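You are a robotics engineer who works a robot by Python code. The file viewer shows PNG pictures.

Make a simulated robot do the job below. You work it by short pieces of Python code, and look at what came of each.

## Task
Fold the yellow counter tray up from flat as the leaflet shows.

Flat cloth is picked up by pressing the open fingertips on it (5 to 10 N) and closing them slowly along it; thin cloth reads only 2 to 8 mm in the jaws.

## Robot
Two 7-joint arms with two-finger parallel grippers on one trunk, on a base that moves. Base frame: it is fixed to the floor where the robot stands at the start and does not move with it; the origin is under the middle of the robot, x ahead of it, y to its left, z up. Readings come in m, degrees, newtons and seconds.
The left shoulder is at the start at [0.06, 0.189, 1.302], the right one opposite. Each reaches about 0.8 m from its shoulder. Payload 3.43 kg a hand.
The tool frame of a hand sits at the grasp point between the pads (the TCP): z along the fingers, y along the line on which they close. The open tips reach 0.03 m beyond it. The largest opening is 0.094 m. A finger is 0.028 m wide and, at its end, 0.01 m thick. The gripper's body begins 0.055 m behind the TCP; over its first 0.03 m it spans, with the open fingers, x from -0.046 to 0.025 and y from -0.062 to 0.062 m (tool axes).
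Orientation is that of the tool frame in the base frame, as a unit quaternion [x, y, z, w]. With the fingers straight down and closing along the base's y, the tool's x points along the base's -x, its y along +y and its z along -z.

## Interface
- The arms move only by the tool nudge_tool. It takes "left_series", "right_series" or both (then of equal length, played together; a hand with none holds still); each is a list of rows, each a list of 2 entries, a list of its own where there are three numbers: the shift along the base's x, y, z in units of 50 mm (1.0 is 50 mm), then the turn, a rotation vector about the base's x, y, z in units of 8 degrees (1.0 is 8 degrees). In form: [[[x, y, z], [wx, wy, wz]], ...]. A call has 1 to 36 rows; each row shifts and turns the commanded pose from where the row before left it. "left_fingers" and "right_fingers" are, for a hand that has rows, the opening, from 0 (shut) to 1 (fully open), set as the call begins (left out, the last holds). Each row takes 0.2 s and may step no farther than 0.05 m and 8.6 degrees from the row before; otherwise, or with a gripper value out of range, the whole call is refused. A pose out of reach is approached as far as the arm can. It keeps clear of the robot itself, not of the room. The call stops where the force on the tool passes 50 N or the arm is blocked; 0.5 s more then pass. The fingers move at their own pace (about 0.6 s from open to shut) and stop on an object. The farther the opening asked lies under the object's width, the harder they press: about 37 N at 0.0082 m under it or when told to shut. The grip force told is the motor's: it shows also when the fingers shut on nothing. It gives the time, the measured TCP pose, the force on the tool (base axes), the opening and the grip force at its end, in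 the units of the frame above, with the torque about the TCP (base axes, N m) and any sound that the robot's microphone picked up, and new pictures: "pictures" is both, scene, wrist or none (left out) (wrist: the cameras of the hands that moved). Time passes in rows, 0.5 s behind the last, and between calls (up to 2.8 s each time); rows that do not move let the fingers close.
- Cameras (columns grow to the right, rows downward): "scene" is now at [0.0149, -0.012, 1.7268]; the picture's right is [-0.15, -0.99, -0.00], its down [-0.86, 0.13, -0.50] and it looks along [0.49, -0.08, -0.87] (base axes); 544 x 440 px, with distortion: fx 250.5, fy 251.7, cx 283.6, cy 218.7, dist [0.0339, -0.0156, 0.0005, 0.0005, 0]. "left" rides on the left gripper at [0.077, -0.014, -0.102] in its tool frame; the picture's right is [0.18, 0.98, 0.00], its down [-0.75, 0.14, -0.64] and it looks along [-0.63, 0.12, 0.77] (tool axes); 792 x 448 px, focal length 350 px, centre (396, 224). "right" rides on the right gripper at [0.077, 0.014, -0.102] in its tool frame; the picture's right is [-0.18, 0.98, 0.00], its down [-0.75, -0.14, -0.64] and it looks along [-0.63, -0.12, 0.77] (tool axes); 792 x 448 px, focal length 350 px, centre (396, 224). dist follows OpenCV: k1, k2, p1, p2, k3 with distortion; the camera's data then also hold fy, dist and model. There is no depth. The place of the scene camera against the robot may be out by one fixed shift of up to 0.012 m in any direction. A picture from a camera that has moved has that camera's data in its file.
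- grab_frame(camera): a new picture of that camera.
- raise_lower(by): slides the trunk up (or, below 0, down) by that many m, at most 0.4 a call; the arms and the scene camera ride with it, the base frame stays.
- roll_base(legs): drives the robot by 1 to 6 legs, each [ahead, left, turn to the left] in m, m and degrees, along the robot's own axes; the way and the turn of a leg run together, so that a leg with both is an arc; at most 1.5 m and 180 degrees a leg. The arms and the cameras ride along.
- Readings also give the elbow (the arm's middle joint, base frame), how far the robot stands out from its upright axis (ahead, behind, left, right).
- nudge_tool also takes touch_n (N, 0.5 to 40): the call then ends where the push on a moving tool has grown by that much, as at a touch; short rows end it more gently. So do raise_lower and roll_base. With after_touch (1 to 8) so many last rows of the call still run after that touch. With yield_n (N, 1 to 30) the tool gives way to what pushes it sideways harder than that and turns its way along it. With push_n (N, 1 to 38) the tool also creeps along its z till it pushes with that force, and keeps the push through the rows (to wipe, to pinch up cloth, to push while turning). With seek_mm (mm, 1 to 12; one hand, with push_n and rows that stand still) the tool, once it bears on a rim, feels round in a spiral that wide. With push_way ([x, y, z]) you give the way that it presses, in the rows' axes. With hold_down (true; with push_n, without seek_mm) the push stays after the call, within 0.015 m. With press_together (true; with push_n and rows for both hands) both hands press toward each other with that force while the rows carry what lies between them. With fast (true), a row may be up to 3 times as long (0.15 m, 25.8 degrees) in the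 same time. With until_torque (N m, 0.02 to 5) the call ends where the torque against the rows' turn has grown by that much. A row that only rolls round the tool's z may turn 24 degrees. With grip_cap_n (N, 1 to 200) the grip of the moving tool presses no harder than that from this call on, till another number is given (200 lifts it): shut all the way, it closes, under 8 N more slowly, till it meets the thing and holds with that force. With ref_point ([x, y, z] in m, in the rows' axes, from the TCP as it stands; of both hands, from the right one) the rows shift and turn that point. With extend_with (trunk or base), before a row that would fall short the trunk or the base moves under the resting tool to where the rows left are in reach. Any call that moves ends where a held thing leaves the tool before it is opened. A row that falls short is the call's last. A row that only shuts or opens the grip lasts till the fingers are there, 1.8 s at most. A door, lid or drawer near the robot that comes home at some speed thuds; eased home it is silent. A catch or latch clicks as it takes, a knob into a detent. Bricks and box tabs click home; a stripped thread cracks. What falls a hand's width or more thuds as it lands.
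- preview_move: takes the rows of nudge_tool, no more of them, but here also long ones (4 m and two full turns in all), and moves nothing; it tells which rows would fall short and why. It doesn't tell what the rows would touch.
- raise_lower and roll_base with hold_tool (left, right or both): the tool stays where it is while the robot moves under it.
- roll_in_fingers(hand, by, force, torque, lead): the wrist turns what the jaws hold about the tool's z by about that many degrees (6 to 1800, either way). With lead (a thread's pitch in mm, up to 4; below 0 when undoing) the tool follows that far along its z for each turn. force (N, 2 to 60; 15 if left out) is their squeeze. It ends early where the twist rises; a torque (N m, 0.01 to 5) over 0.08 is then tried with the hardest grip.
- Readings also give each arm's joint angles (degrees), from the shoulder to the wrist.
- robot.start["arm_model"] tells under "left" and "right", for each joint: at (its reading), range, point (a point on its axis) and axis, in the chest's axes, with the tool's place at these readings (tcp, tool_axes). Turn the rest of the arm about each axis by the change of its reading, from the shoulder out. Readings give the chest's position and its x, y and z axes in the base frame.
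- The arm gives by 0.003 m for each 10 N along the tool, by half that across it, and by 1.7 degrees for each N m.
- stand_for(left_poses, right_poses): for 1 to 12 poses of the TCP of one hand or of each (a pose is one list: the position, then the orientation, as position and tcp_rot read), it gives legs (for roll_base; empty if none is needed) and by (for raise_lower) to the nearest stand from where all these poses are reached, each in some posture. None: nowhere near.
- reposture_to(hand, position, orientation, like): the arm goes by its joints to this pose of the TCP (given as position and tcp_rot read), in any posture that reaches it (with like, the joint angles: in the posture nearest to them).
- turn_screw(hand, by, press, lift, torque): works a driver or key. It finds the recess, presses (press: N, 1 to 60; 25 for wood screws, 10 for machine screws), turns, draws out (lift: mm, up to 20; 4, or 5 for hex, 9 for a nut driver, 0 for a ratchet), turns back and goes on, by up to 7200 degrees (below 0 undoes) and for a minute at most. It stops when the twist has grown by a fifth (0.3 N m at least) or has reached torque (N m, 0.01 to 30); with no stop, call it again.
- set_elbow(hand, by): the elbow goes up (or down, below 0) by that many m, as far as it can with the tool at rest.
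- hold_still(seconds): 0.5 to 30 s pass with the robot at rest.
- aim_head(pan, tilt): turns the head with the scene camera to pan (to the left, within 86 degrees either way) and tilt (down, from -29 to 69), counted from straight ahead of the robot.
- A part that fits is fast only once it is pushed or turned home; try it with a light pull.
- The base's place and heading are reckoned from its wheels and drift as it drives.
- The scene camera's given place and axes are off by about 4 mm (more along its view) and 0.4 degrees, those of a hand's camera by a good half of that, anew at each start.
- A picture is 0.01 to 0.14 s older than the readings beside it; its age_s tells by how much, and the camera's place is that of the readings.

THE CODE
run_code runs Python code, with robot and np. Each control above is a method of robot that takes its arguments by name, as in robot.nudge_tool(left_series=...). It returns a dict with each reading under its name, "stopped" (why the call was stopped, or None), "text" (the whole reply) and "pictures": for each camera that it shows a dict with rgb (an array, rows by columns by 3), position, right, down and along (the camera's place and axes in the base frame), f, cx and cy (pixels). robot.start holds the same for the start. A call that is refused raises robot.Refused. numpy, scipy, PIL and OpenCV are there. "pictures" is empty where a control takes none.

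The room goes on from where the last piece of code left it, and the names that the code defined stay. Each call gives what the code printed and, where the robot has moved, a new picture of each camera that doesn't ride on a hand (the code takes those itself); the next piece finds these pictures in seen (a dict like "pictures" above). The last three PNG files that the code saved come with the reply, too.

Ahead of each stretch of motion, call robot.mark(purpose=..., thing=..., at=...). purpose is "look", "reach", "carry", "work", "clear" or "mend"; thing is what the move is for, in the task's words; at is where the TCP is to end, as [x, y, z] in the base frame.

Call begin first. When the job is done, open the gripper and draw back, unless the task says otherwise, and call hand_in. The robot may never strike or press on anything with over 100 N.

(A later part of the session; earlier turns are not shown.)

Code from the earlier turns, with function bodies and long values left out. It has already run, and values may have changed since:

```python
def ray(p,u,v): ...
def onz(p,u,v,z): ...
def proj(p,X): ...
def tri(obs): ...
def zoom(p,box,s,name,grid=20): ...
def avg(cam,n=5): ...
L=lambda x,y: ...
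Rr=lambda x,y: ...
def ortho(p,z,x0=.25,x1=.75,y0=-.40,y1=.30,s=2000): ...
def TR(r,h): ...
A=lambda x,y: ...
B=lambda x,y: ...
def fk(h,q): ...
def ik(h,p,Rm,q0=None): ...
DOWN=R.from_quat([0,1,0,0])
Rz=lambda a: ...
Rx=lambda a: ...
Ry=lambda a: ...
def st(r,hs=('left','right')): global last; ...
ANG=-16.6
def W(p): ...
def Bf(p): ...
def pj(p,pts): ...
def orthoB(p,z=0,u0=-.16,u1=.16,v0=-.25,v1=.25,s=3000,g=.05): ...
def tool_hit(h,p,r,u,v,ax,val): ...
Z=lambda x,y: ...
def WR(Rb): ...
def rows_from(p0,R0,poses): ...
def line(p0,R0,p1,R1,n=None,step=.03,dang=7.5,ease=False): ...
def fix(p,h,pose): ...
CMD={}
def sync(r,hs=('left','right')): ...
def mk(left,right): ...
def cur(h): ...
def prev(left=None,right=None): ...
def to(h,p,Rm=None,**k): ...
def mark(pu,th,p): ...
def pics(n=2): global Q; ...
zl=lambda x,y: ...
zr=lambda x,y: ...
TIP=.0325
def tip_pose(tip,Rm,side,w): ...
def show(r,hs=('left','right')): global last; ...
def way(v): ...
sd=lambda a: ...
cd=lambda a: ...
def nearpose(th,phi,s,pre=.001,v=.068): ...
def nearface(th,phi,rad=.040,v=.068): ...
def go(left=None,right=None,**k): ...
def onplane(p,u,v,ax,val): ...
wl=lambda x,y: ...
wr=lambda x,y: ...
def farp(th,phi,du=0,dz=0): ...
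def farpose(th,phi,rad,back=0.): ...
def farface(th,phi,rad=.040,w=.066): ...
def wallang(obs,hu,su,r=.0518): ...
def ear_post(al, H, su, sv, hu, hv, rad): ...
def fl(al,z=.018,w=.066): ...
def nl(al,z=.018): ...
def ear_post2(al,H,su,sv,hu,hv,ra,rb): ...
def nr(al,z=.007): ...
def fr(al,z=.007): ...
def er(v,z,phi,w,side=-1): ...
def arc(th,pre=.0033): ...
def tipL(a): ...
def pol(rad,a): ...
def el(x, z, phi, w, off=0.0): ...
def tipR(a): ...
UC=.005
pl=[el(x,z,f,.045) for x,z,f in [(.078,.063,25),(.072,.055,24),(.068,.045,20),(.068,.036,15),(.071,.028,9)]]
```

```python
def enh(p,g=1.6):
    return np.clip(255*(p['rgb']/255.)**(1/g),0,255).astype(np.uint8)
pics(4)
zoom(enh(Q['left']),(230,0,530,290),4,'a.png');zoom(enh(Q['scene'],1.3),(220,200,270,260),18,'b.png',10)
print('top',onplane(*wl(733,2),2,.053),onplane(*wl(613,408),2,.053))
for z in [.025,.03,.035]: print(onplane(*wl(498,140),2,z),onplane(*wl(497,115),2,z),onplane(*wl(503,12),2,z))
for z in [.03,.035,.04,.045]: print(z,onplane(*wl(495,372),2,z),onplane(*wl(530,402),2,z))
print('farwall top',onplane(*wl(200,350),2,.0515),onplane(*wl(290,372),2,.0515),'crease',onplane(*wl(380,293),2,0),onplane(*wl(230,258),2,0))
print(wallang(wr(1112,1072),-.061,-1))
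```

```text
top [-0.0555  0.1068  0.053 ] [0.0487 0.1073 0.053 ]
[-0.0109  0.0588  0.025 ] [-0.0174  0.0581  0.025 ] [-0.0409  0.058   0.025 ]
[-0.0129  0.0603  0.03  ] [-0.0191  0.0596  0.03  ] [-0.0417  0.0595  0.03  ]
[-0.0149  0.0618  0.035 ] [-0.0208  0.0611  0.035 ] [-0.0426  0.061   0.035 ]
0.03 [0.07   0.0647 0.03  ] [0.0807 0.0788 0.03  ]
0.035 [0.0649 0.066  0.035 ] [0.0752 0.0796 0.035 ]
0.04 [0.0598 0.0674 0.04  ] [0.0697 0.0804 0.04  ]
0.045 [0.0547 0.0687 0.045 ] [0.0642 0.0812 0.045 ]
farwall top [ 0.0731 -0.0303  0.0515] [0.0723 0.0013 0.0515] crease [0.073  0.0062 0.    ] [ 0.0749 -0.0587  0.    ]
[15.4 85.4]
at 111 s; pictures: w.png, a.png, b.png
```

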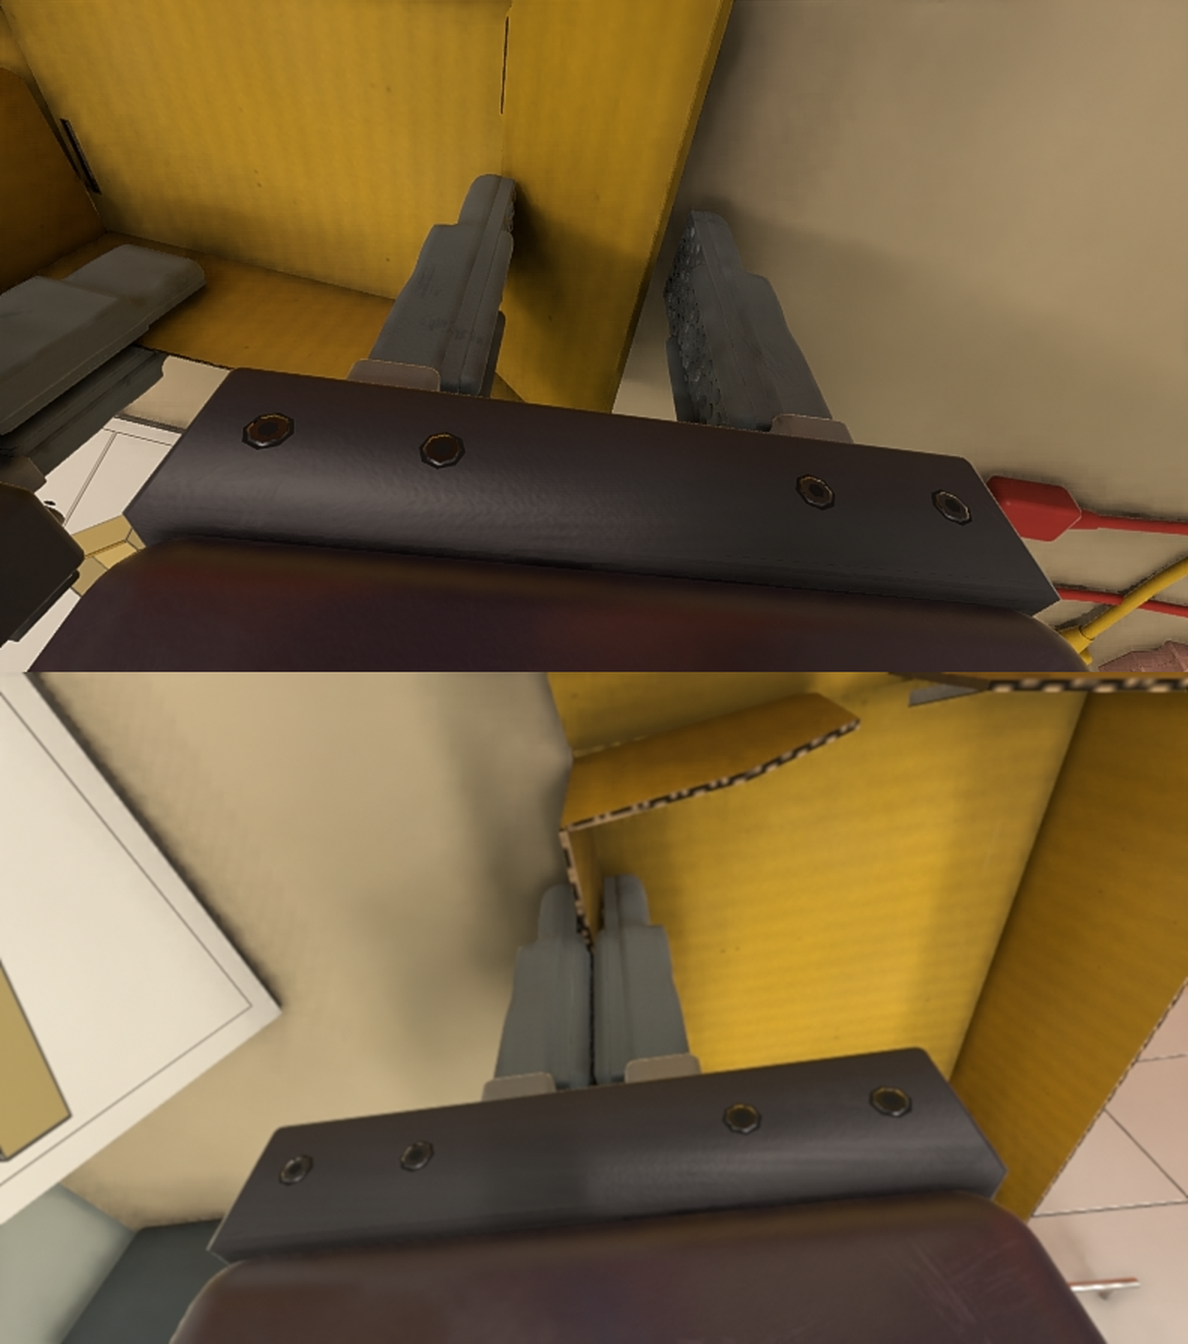

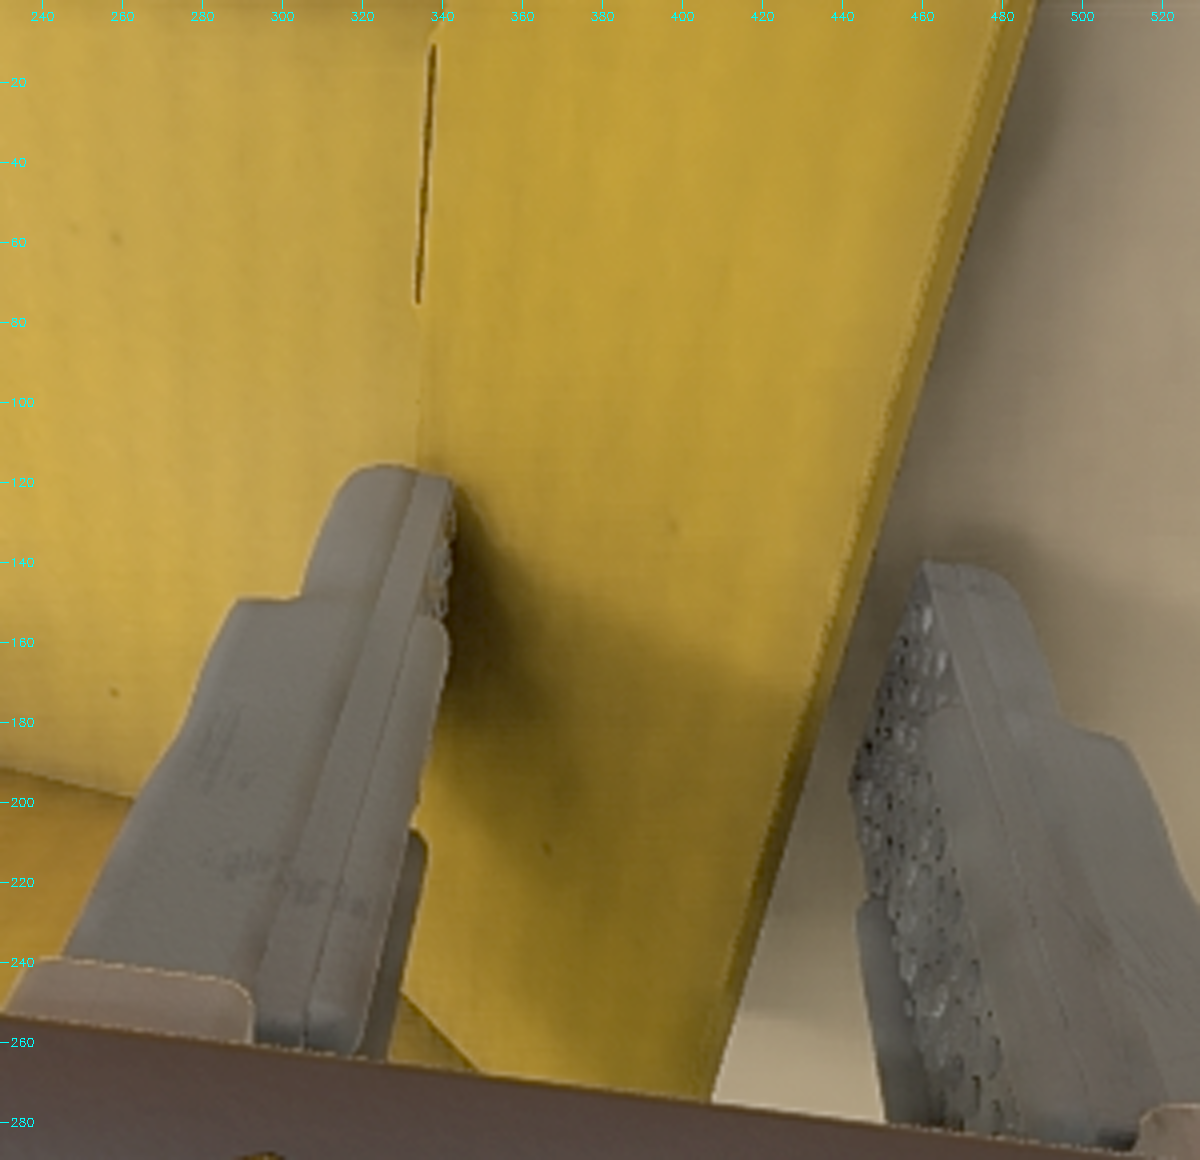

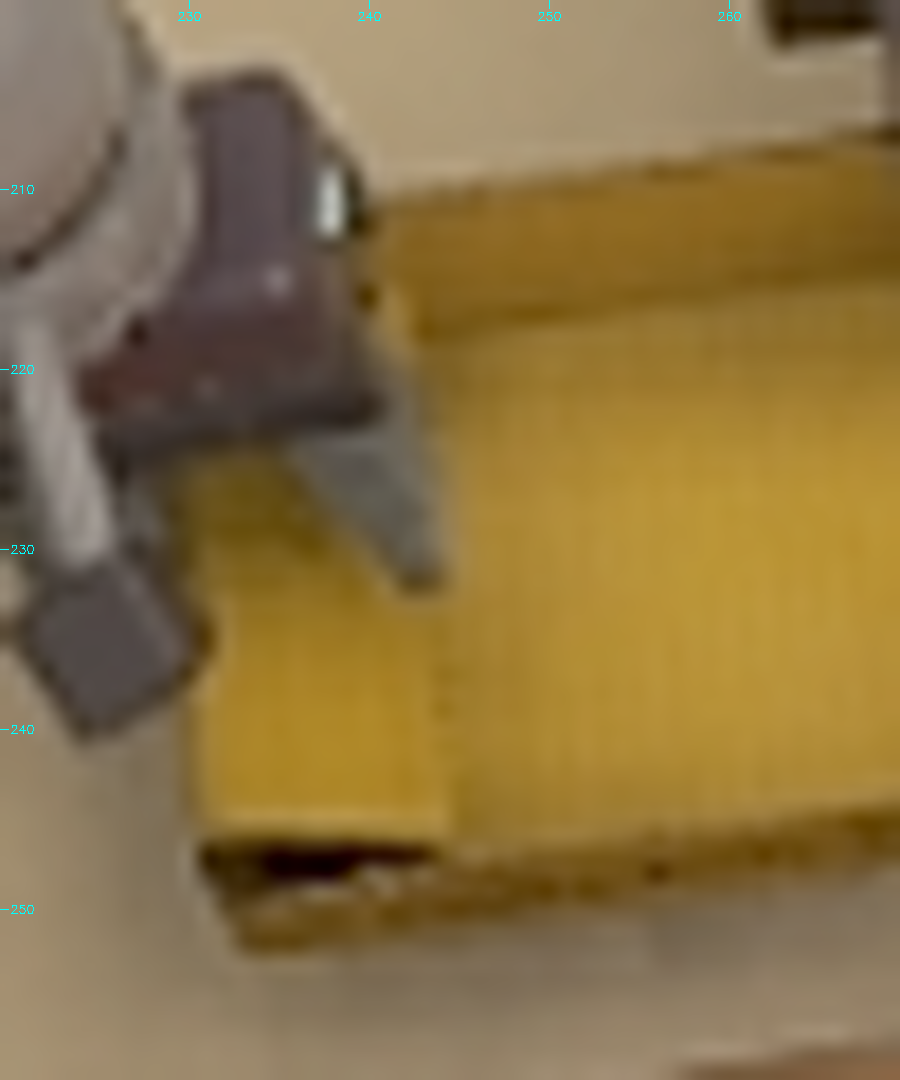

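```python
r=robot.hold_still(seconds=.5);show(r);print(Rz(-ANG).apply(r['left_mean force']));pics(2)
zoom(enh(Q['left']),(230,0,530,290),4,'a.png')
```

```text
t 111.9 stopped: None []
left tcp [0.0058 0.097  0.0575] tips [0.0057 0.0692 0.0291] [0.0058 0.1143 0.0217] F [ 0.1 -0.7  1.5] T [-0.08 -0.01  0.01] w 0.0457 0.9
right tcp [ 0.0716 -0.0603  0.0484] tips [ 0.0745 -0.0603  0.0159] [ 0.0689 -0.0603  0.0159] F [-0.4  0.6  1.2] T [-0.01  0.03  0.08] w 0.0056 22.8
[ 0.0067 -0.5824  3.05  ]
at 112 s; pictures: scene, w.png, a.png
```

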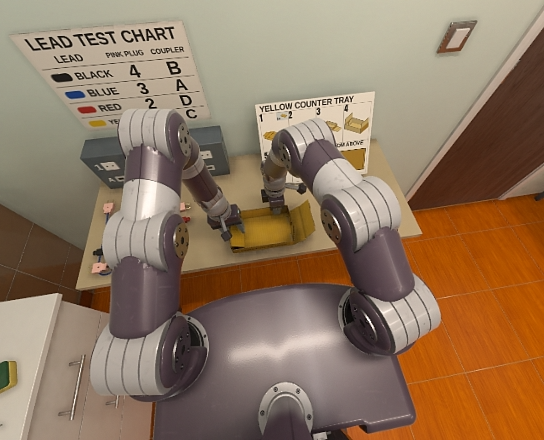

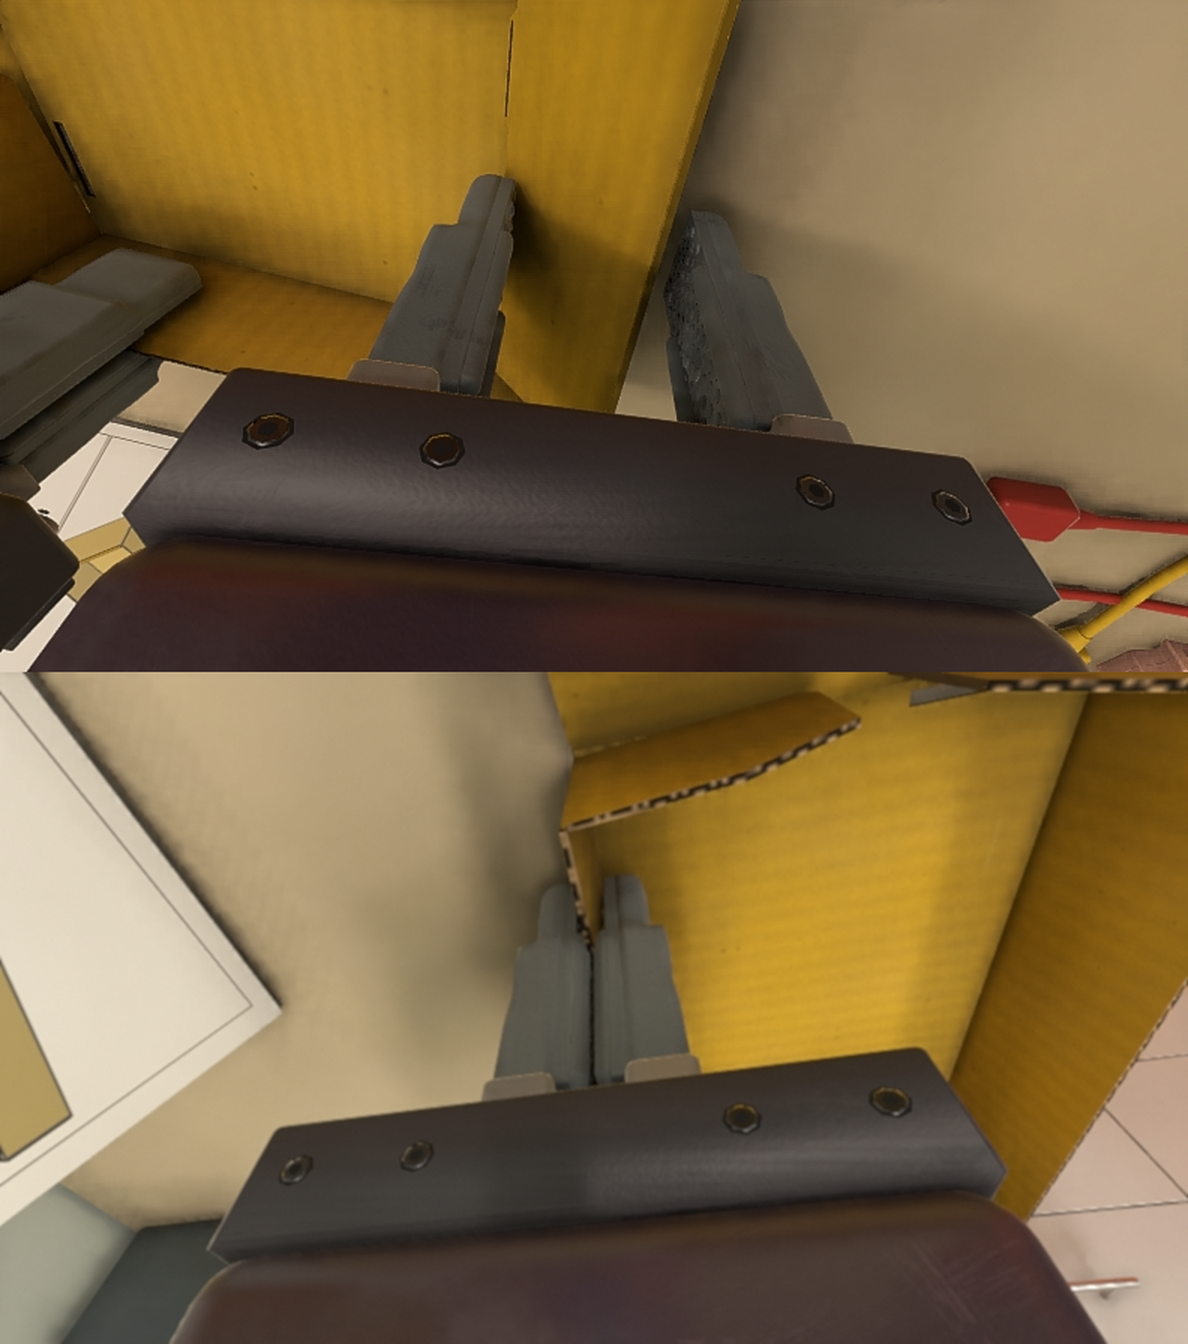

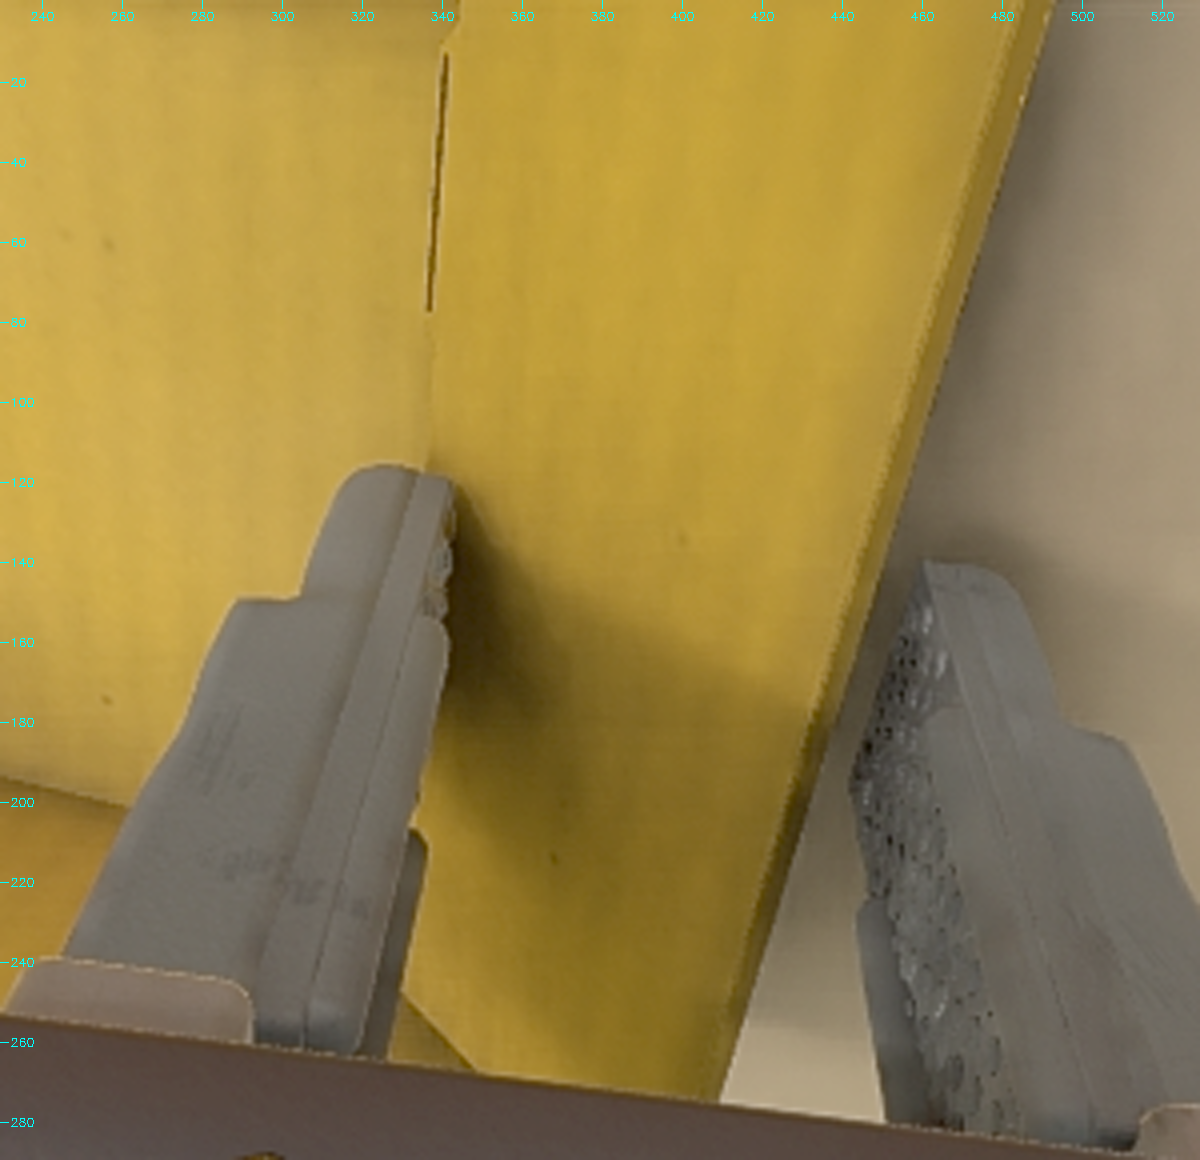

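```python
p,Rm=el(.071,.028,9,.045);CMD['left']=(W(p),WR(Rm))
print('top',onplane(*wl(739,2),2,.053),onplane(*wl(615,408),2,.053))
pl=[el(x,z,f,.045) for x,z,f in [(.0728,.0255,7),(.0748,.0232,4.5),(.077,.021,2),(.0795,.019,0),(.0795,.019,0),(.0795,.019,0)]]
r=go(left=pl,touch_n=10);pics()
```

```text
top [-0.0568  0.1085  0.053 ] [0.0415 0.1089 0.053 ]
t 113.4 stopped: None []
left tcp [0.0058 0.0992 0.0527] tips [0.0058 0.0762 0.0203] [0.0061 0.1219 0.0201] F [-0.2 -3.7  3.9] T [-0.17  0.    0.02] w 0.0457 1.0
right tcp [ 0.0716 -0.0597  0.0483] tips [ 0.0745 -0.0598  0.0158] [ 0.0689 -0.0598  0.0158] F [-0.3  2.9  2. ] T [ 0.3   0.04 -0.04] w 0.0056 22.4
left q [-13.2, 66.4, -9.9, 113.8, 0.3, 9.2, 12.3] meanF [-0.09 -2.92  4.85]
at 114 s; pictures: scene, w.png
```

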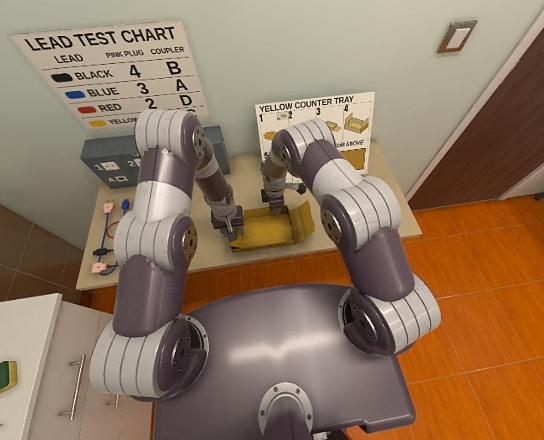

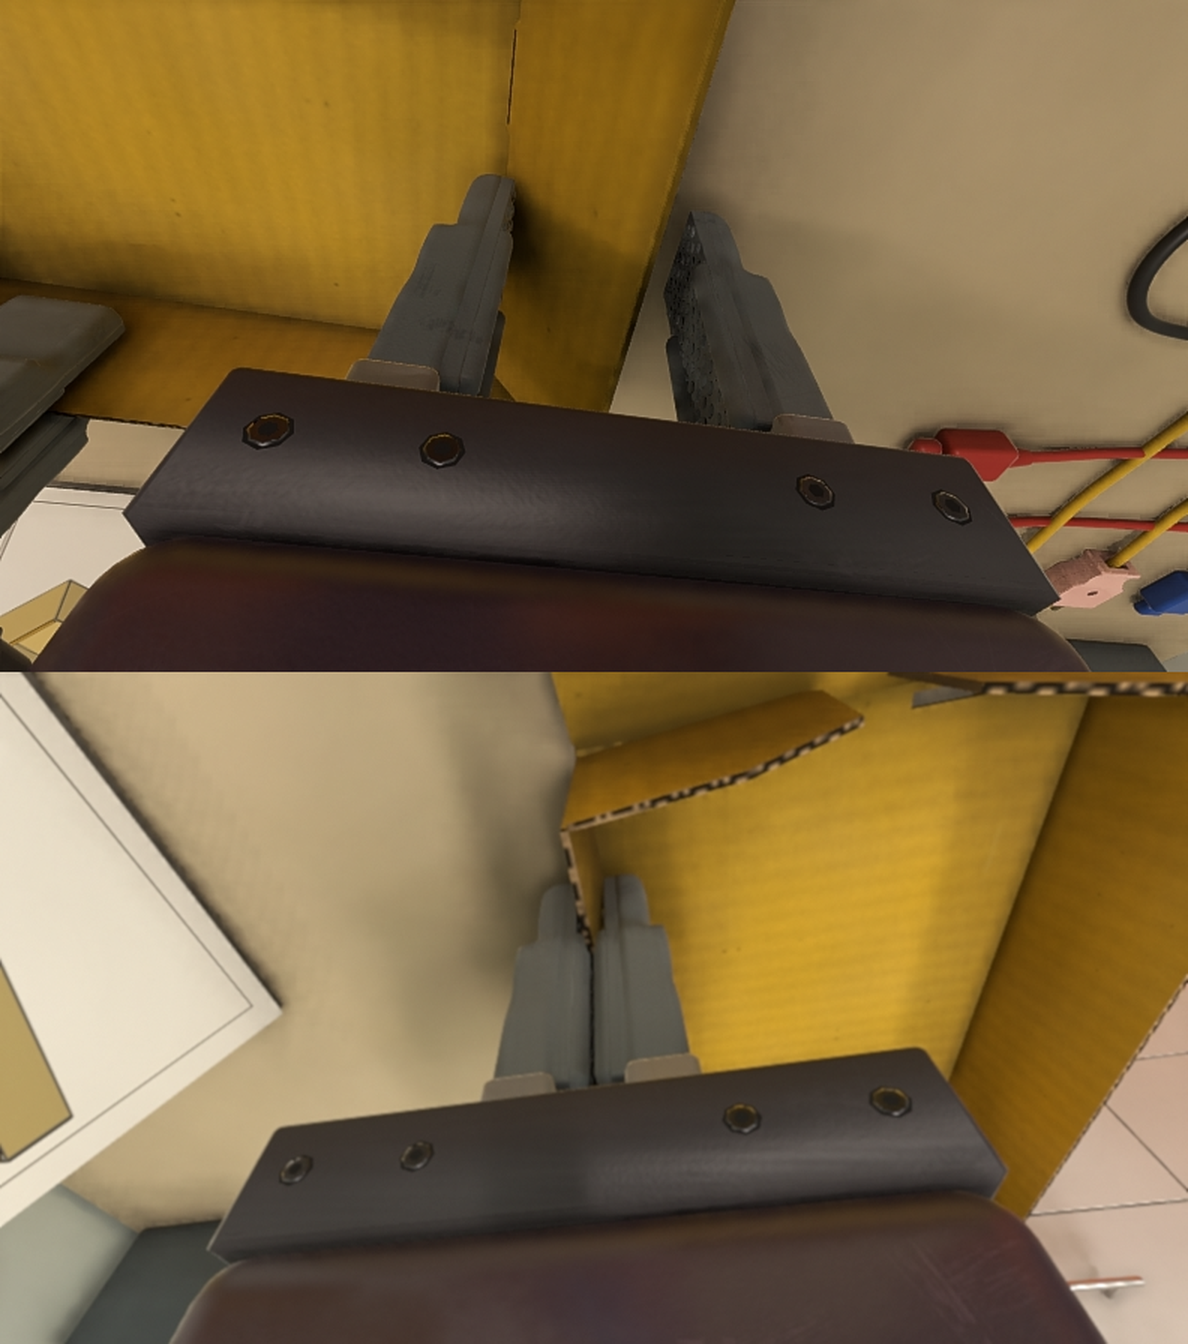

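```python
print('top',onplane(*wl(735,2),2,.053),onplane(*wl(611,408),2,.053))
def ec(x,z,phi=0): 
    Rm=Rx(-phi)*DOWN;return np.array([UC,x,z])-Rm.apply([0,0,TIP]),Rm
mark('work','yellow counter tray: press the left inner wall out against the ears',ec(.105,.011)[0])
r=go(left=[ec(.1035,.016),ec(.1045,.014),ec(.1045,.014),ec(.1045,.014)],lw=.027,grip_cap_n=12);pics()
```

```text
top [-0.0568  0.1102  0.053 ] [0.039  0.1097 0.053 ]
t 115.3 stopped: None []
left tcp [0.0042 0.1029 0.0465] tips [0.0043 0.0886 0.014 ] [0.0044 0.1173 0.014 ] F [ 1.7 -4.5  0.8] T [-0.19 -0.07 -0.02] w 0.0287 2.5
right tcp [ 0.0714 -0.0583  0.0482] tips [ 0.0742 -0.0585  0.0157] [ 0.0686 -0.0584  0.0157] F [-1.9  6.2  0.9] T [ 0.02  0.09 -0.1 ] w 0.0056 22.6
left q [-12.9, 67.3, -9.5, 113.3, -0.3, 8.6, 12.6] meanF [ 1.04 -4.61  2.5 ]
at 116 s; pictures: scene, w.png
```

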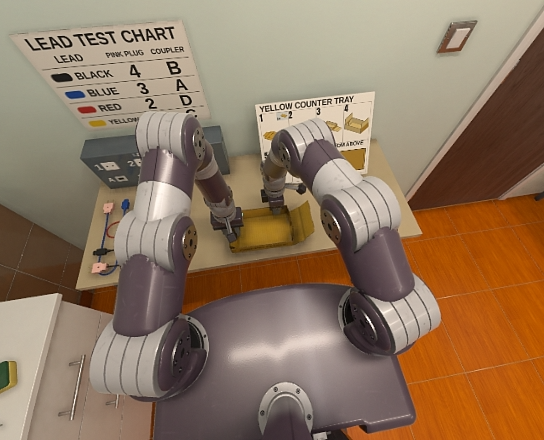

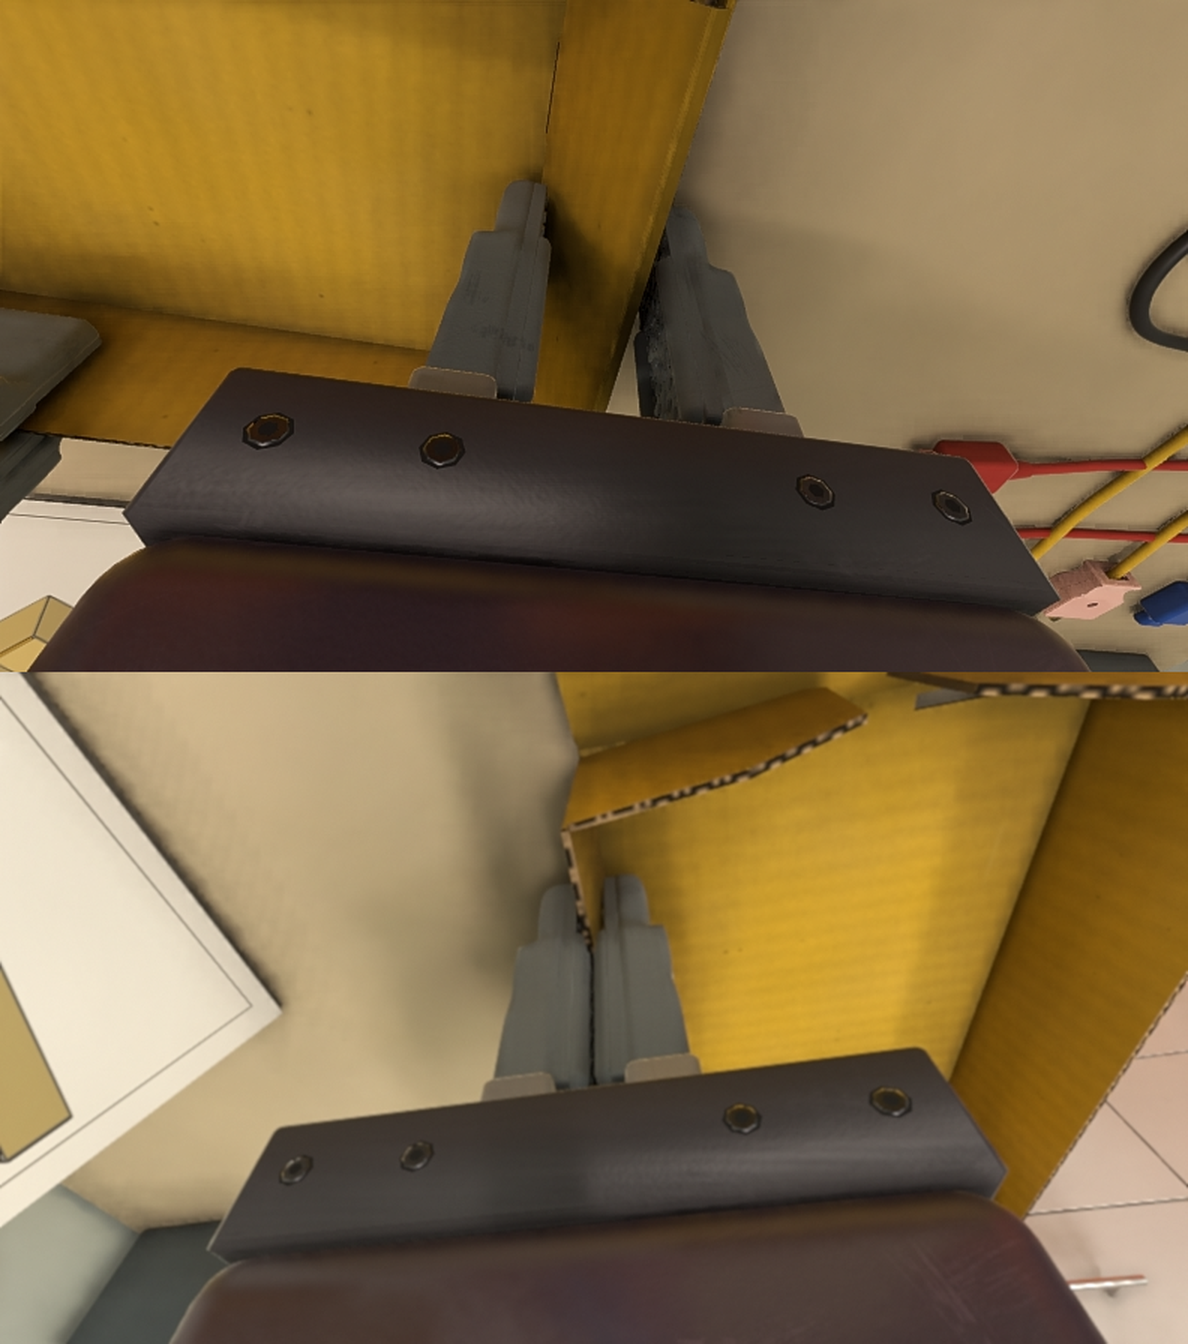

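```python
print('top',onplane(*wl(730,10),2,.053),onplane(*wl(605,408),2,.053))
r=go(left=[ec(.1055,.012,-2),ec(.1068,.0105,-4),ec(.108,.010,-6),ec(.108,.010,-6),ec(.108,.010,-6),ec(.108,.010,-6)],lw=0,grip_cap_n=14);pics();print(r['text'])
```

```text
top [-0.0579  0.1119  0.053 ] [0.0309 0.1105 0.053 ]
t 117.7 stopped: None []
left tcp [0.0053 0.1058 0.0423] tips [0.0052 0.1034 0.0094] [0.0052 0.1145 0.0105] F [-0.9  4.1  5.3] T [-0.38 -0.05 -0.05] w 0.0112 12.9
right tcp [ 0.0718 -0.0608  0.0488] tips [ 0.0746 -0.0609  0.0163] [ 0.069  -0.0609  0.0163] F [ 1.5 -3.8  2. ] T [-0.12  0.06  0.04] w 0.0056 22.8
left q [-15.4, 68.0, -8.9, 111.4, -25.9, 12.4, 40.5] meanF [-0.47  2.66  3.64]
time: 117.7
left_position: [0.5751, 0.0142, 0.8423]
left_tcp_rot: [0.145, 0.988, 0.048, 0.005]
left_force: [0.3, 4.2, 5.3]
left_mean force: [0.31, 2.68, 3.64]
left_torque: [-0.38, 0.06, -0.05]
left_gripper_width: 0.0112
left_gripper_force: 12.9
left_joint angles: [-15.4, 68.0, -8.9, 111.4, -25.9, 12.4, 40.5]
left_elbow: [0.4962, 0.0348, 1.3102]
right_position: [0.5912, -0.1645, 0.8488]
right_tcp_rot: [-0.597, 0.802, 0.0, -0.001]
right_force: [0.3, -4.1, 2.0]
right_mean force: [-0.13, -1.23, 1.52]
right_torque: [-0.1, 0.09, 0.04]
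right_gripper_width: 0.0056
right_gripper_force: 22.8
right_joint angles: [-16.9, 55.6, 25.7, 70.4, -0.5, 28.2, -72.1]
right_elbow: [0.4324, -0.1634, 1.278]
left joints allow a turn about the tool's z of: [210.0, -130.0]
trunk travel left (down, up): [-0.77, 0.22]
robot x, y, heading: [0.1294, 0.0315, -16.2]
stands out: [0.545, 0.258, 0.27, 0.27]
chest position: [0.1344, 0.031, 1.198]
chest axes: [[0.9598, -0.2806, -0.0019], [0.2806, 0.9598, -0.0003], [0.0019, -0.0003, 1.0]]
head pan, tilt: [-8.8, 60.2]
at 118 s; pictures: scene, w.png
```

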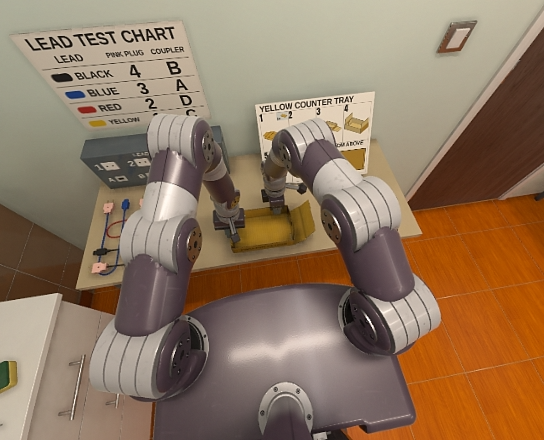

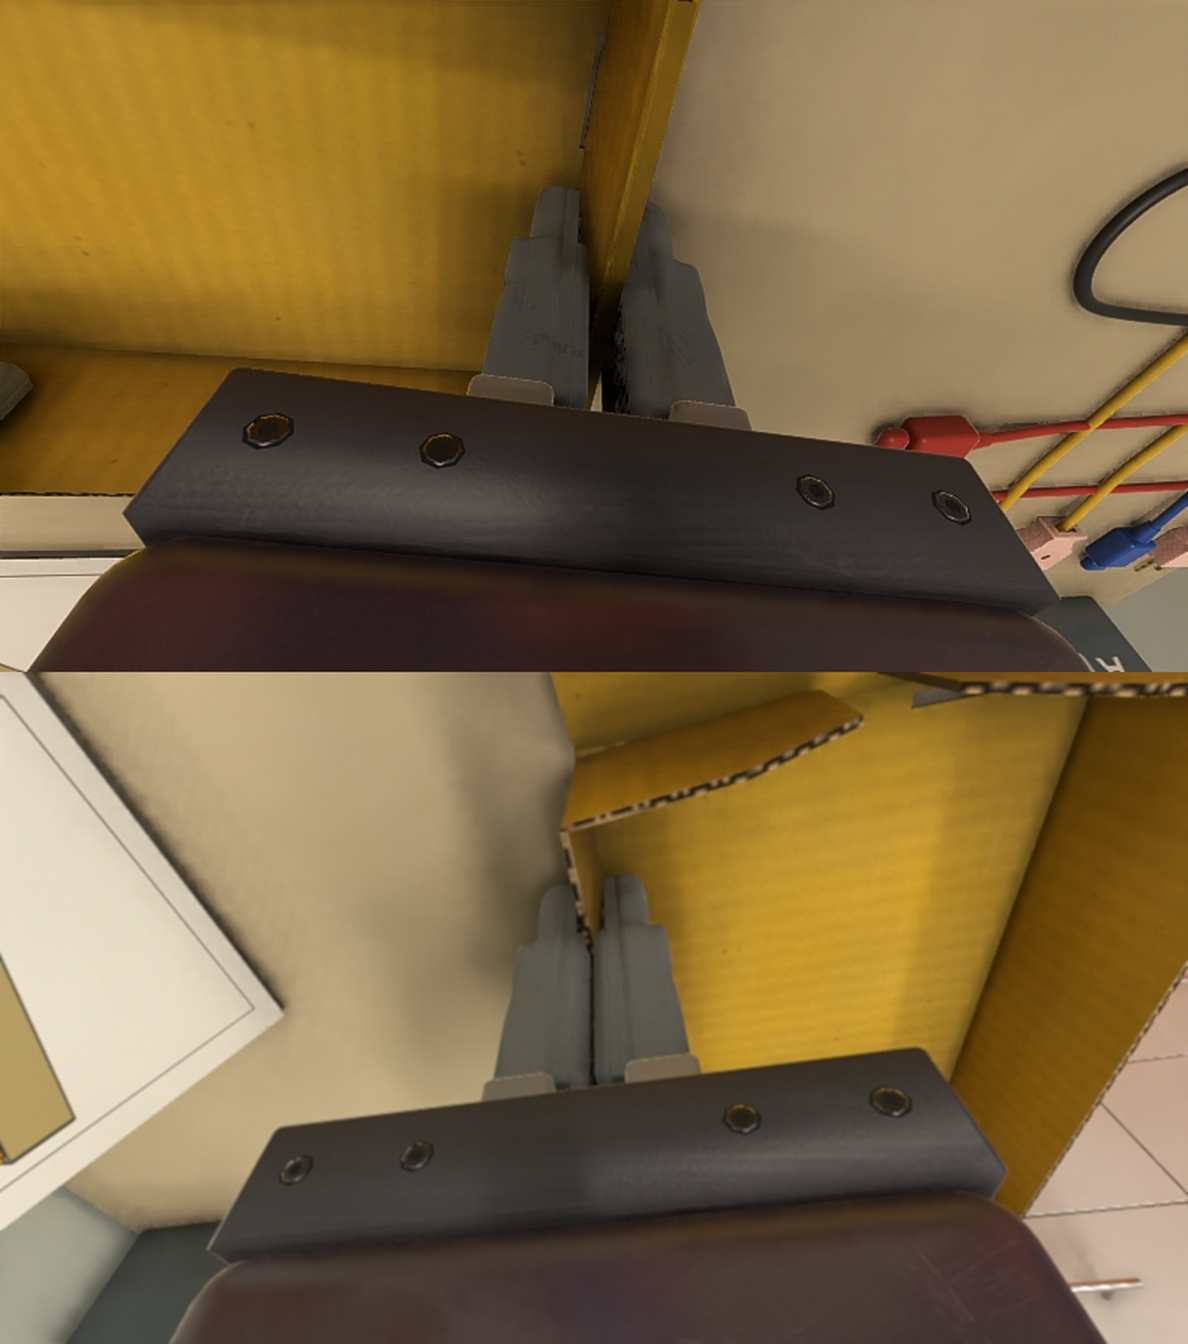

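```python
pics(4);zoom(enh(Q['left'],2),(340,0,500,140),8,'a.png',10);print([k for k in r.keys()])
```

```text
['stopped', 'text', 'time', 'left_position', 'left_tcp_rot', 'left_force', 'left_mean force', 'left_torque', 'left_gripper_width', 'left_gripper_force', 'left_joint angles', 'left_elbow', 'right_position', 'right_tcp_rot', 'right_force', 'right_mean force', 'right_torque', 'right_gripper_width', 'right_gripper_force', 'right_joint angles', 'right_elbow', "left joints allow a turn about the tool's z of", 'trunk travel left (down, up)', 'robot x, y, heading', 'stands out', 'chest position', 'chest axes', 'head pan, tilt', 'pictures']
at 118 s; pictures: w.png, a.png
```

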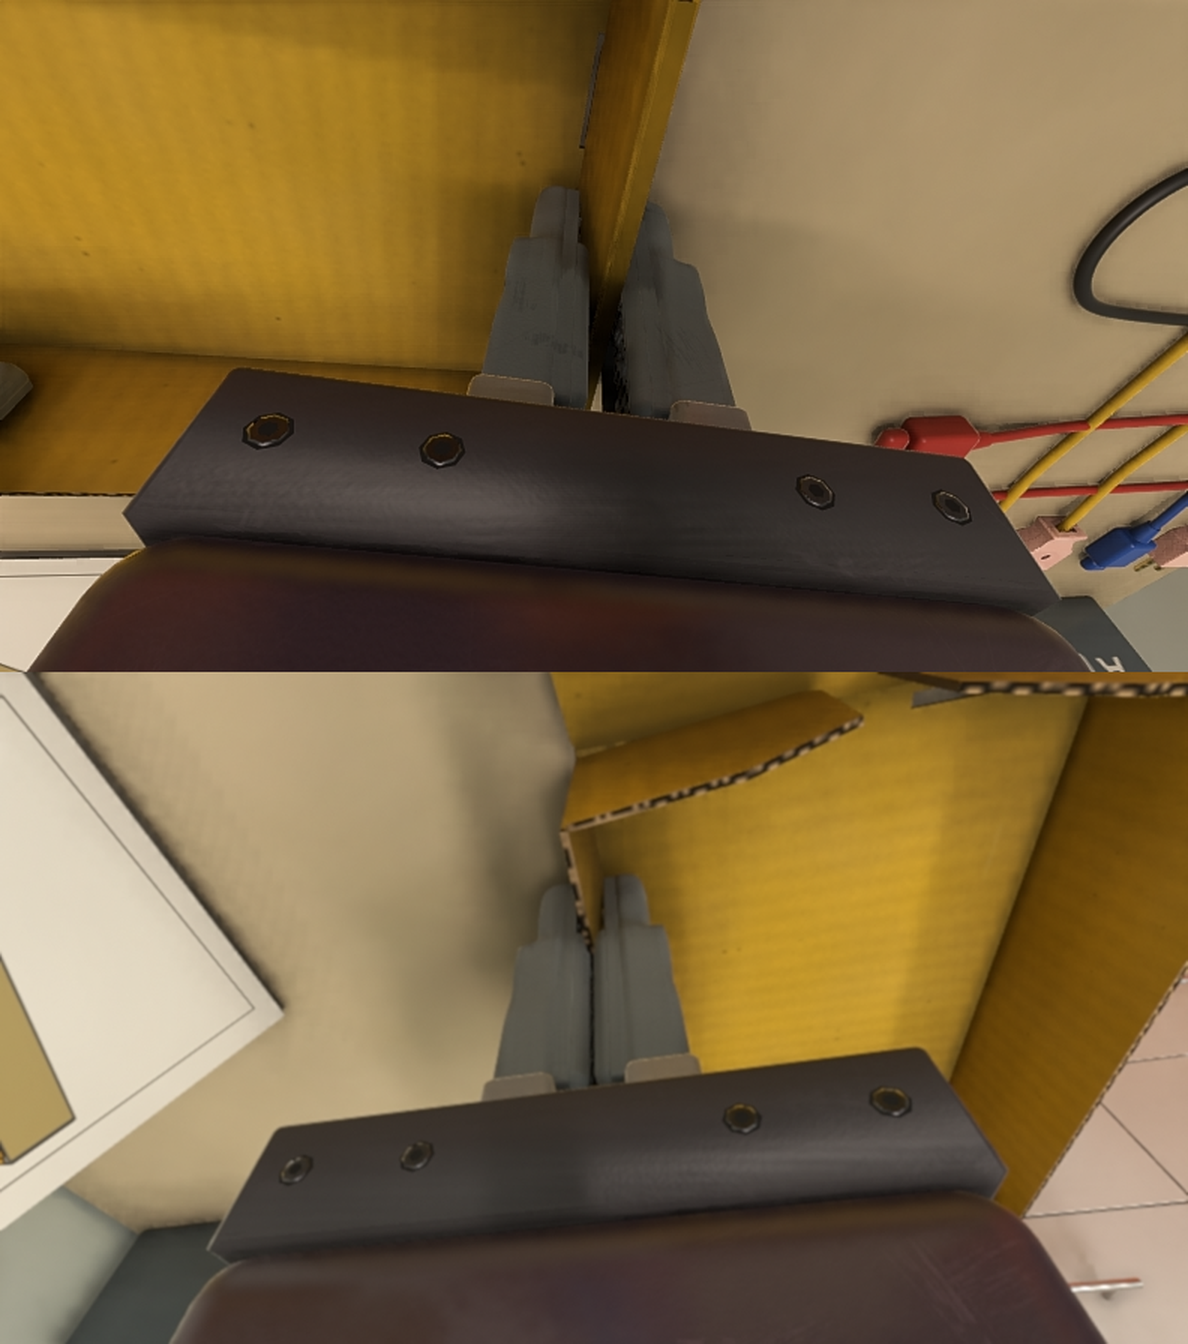

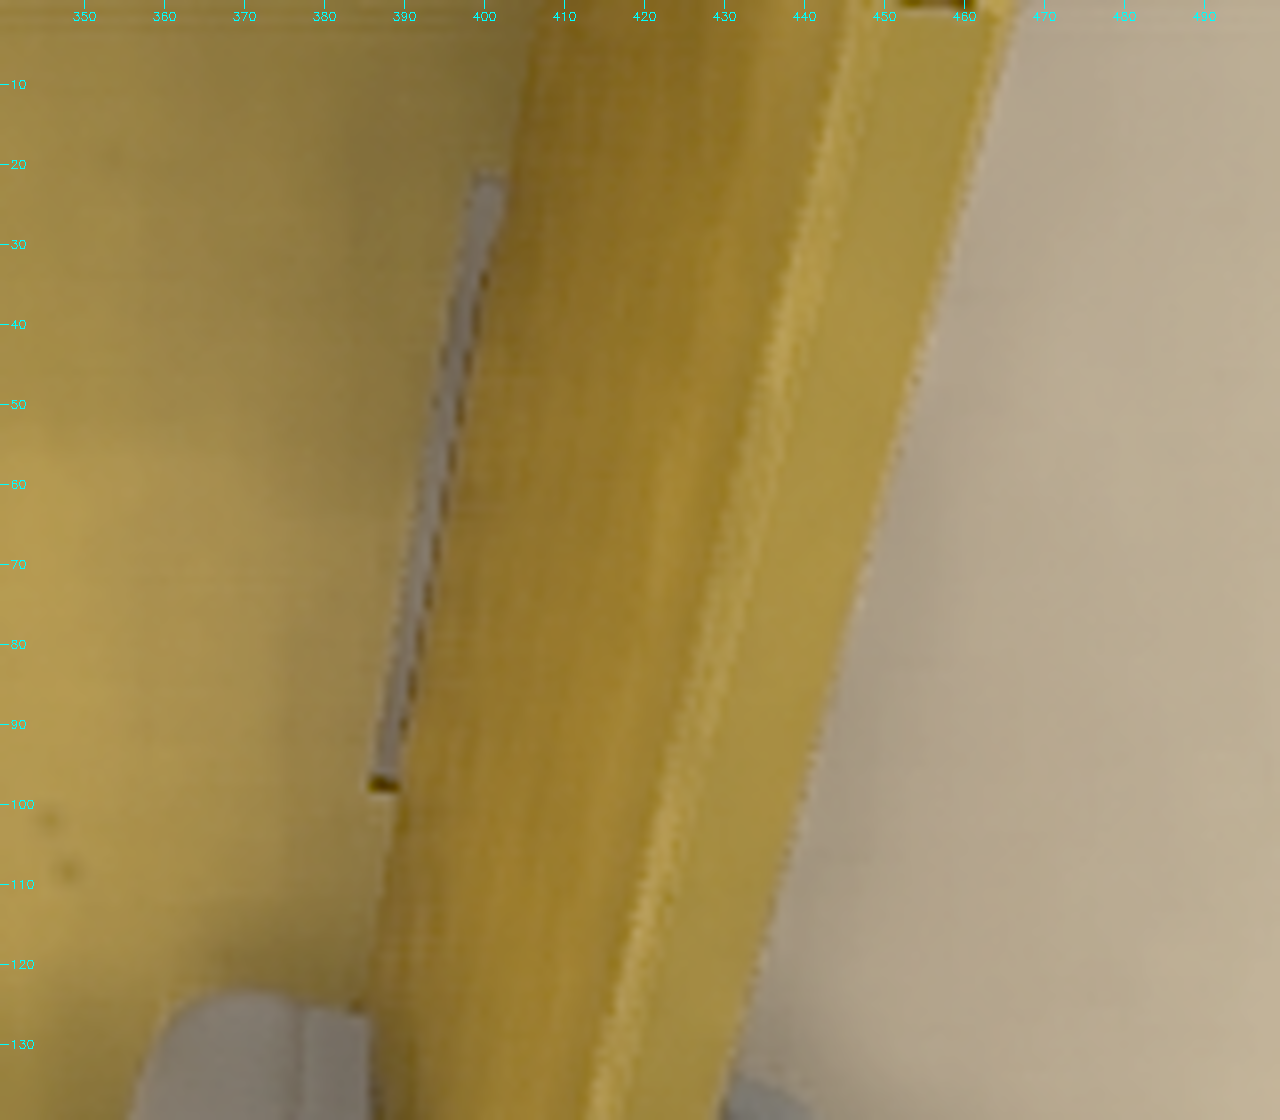

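```python
mark('work','yellow counter tray: press the left tabs home',ec(.109,.006,-6)[0])
r=go(left=[ec(.1085,.009,-6),ec(.109,.008,-6),ec(.109,.007,-6),ec(.109,.006,-6),ec(.109,.006,-6),ec(.109,.006,-6)]);pics(4);zoom(enh(Q['left'],2),(340,0,500,140),8,'a.png',10)
```

```text
t 118.9 stopped: None []
left tcp [0.0054 0.1059 0.0418] tips [0.0053 0.1032 0.0089] [0.0053 0.1145 0.01  ] F [-3.1  6.6 14.2] T [-0.41 -0.02 -0.01] w 0.0113 13.2
right tcp [ 0.0718 -0.0608  0.0487] tips [ 0.0746 -0.0609  0.0162] [ 0.069  -0.0609  0.0162] F [ 2.5 -5.   0. ] T [-0.06  0.07 -0.01] w 0.0056 22.6
left q [-15.3, 68.2, -9.0, 111.1, -25.1, 12.4, 39.5] meanF [-2.77  6.71 15.42]
at 119 s; pictures: scene, w.png, a.png
```

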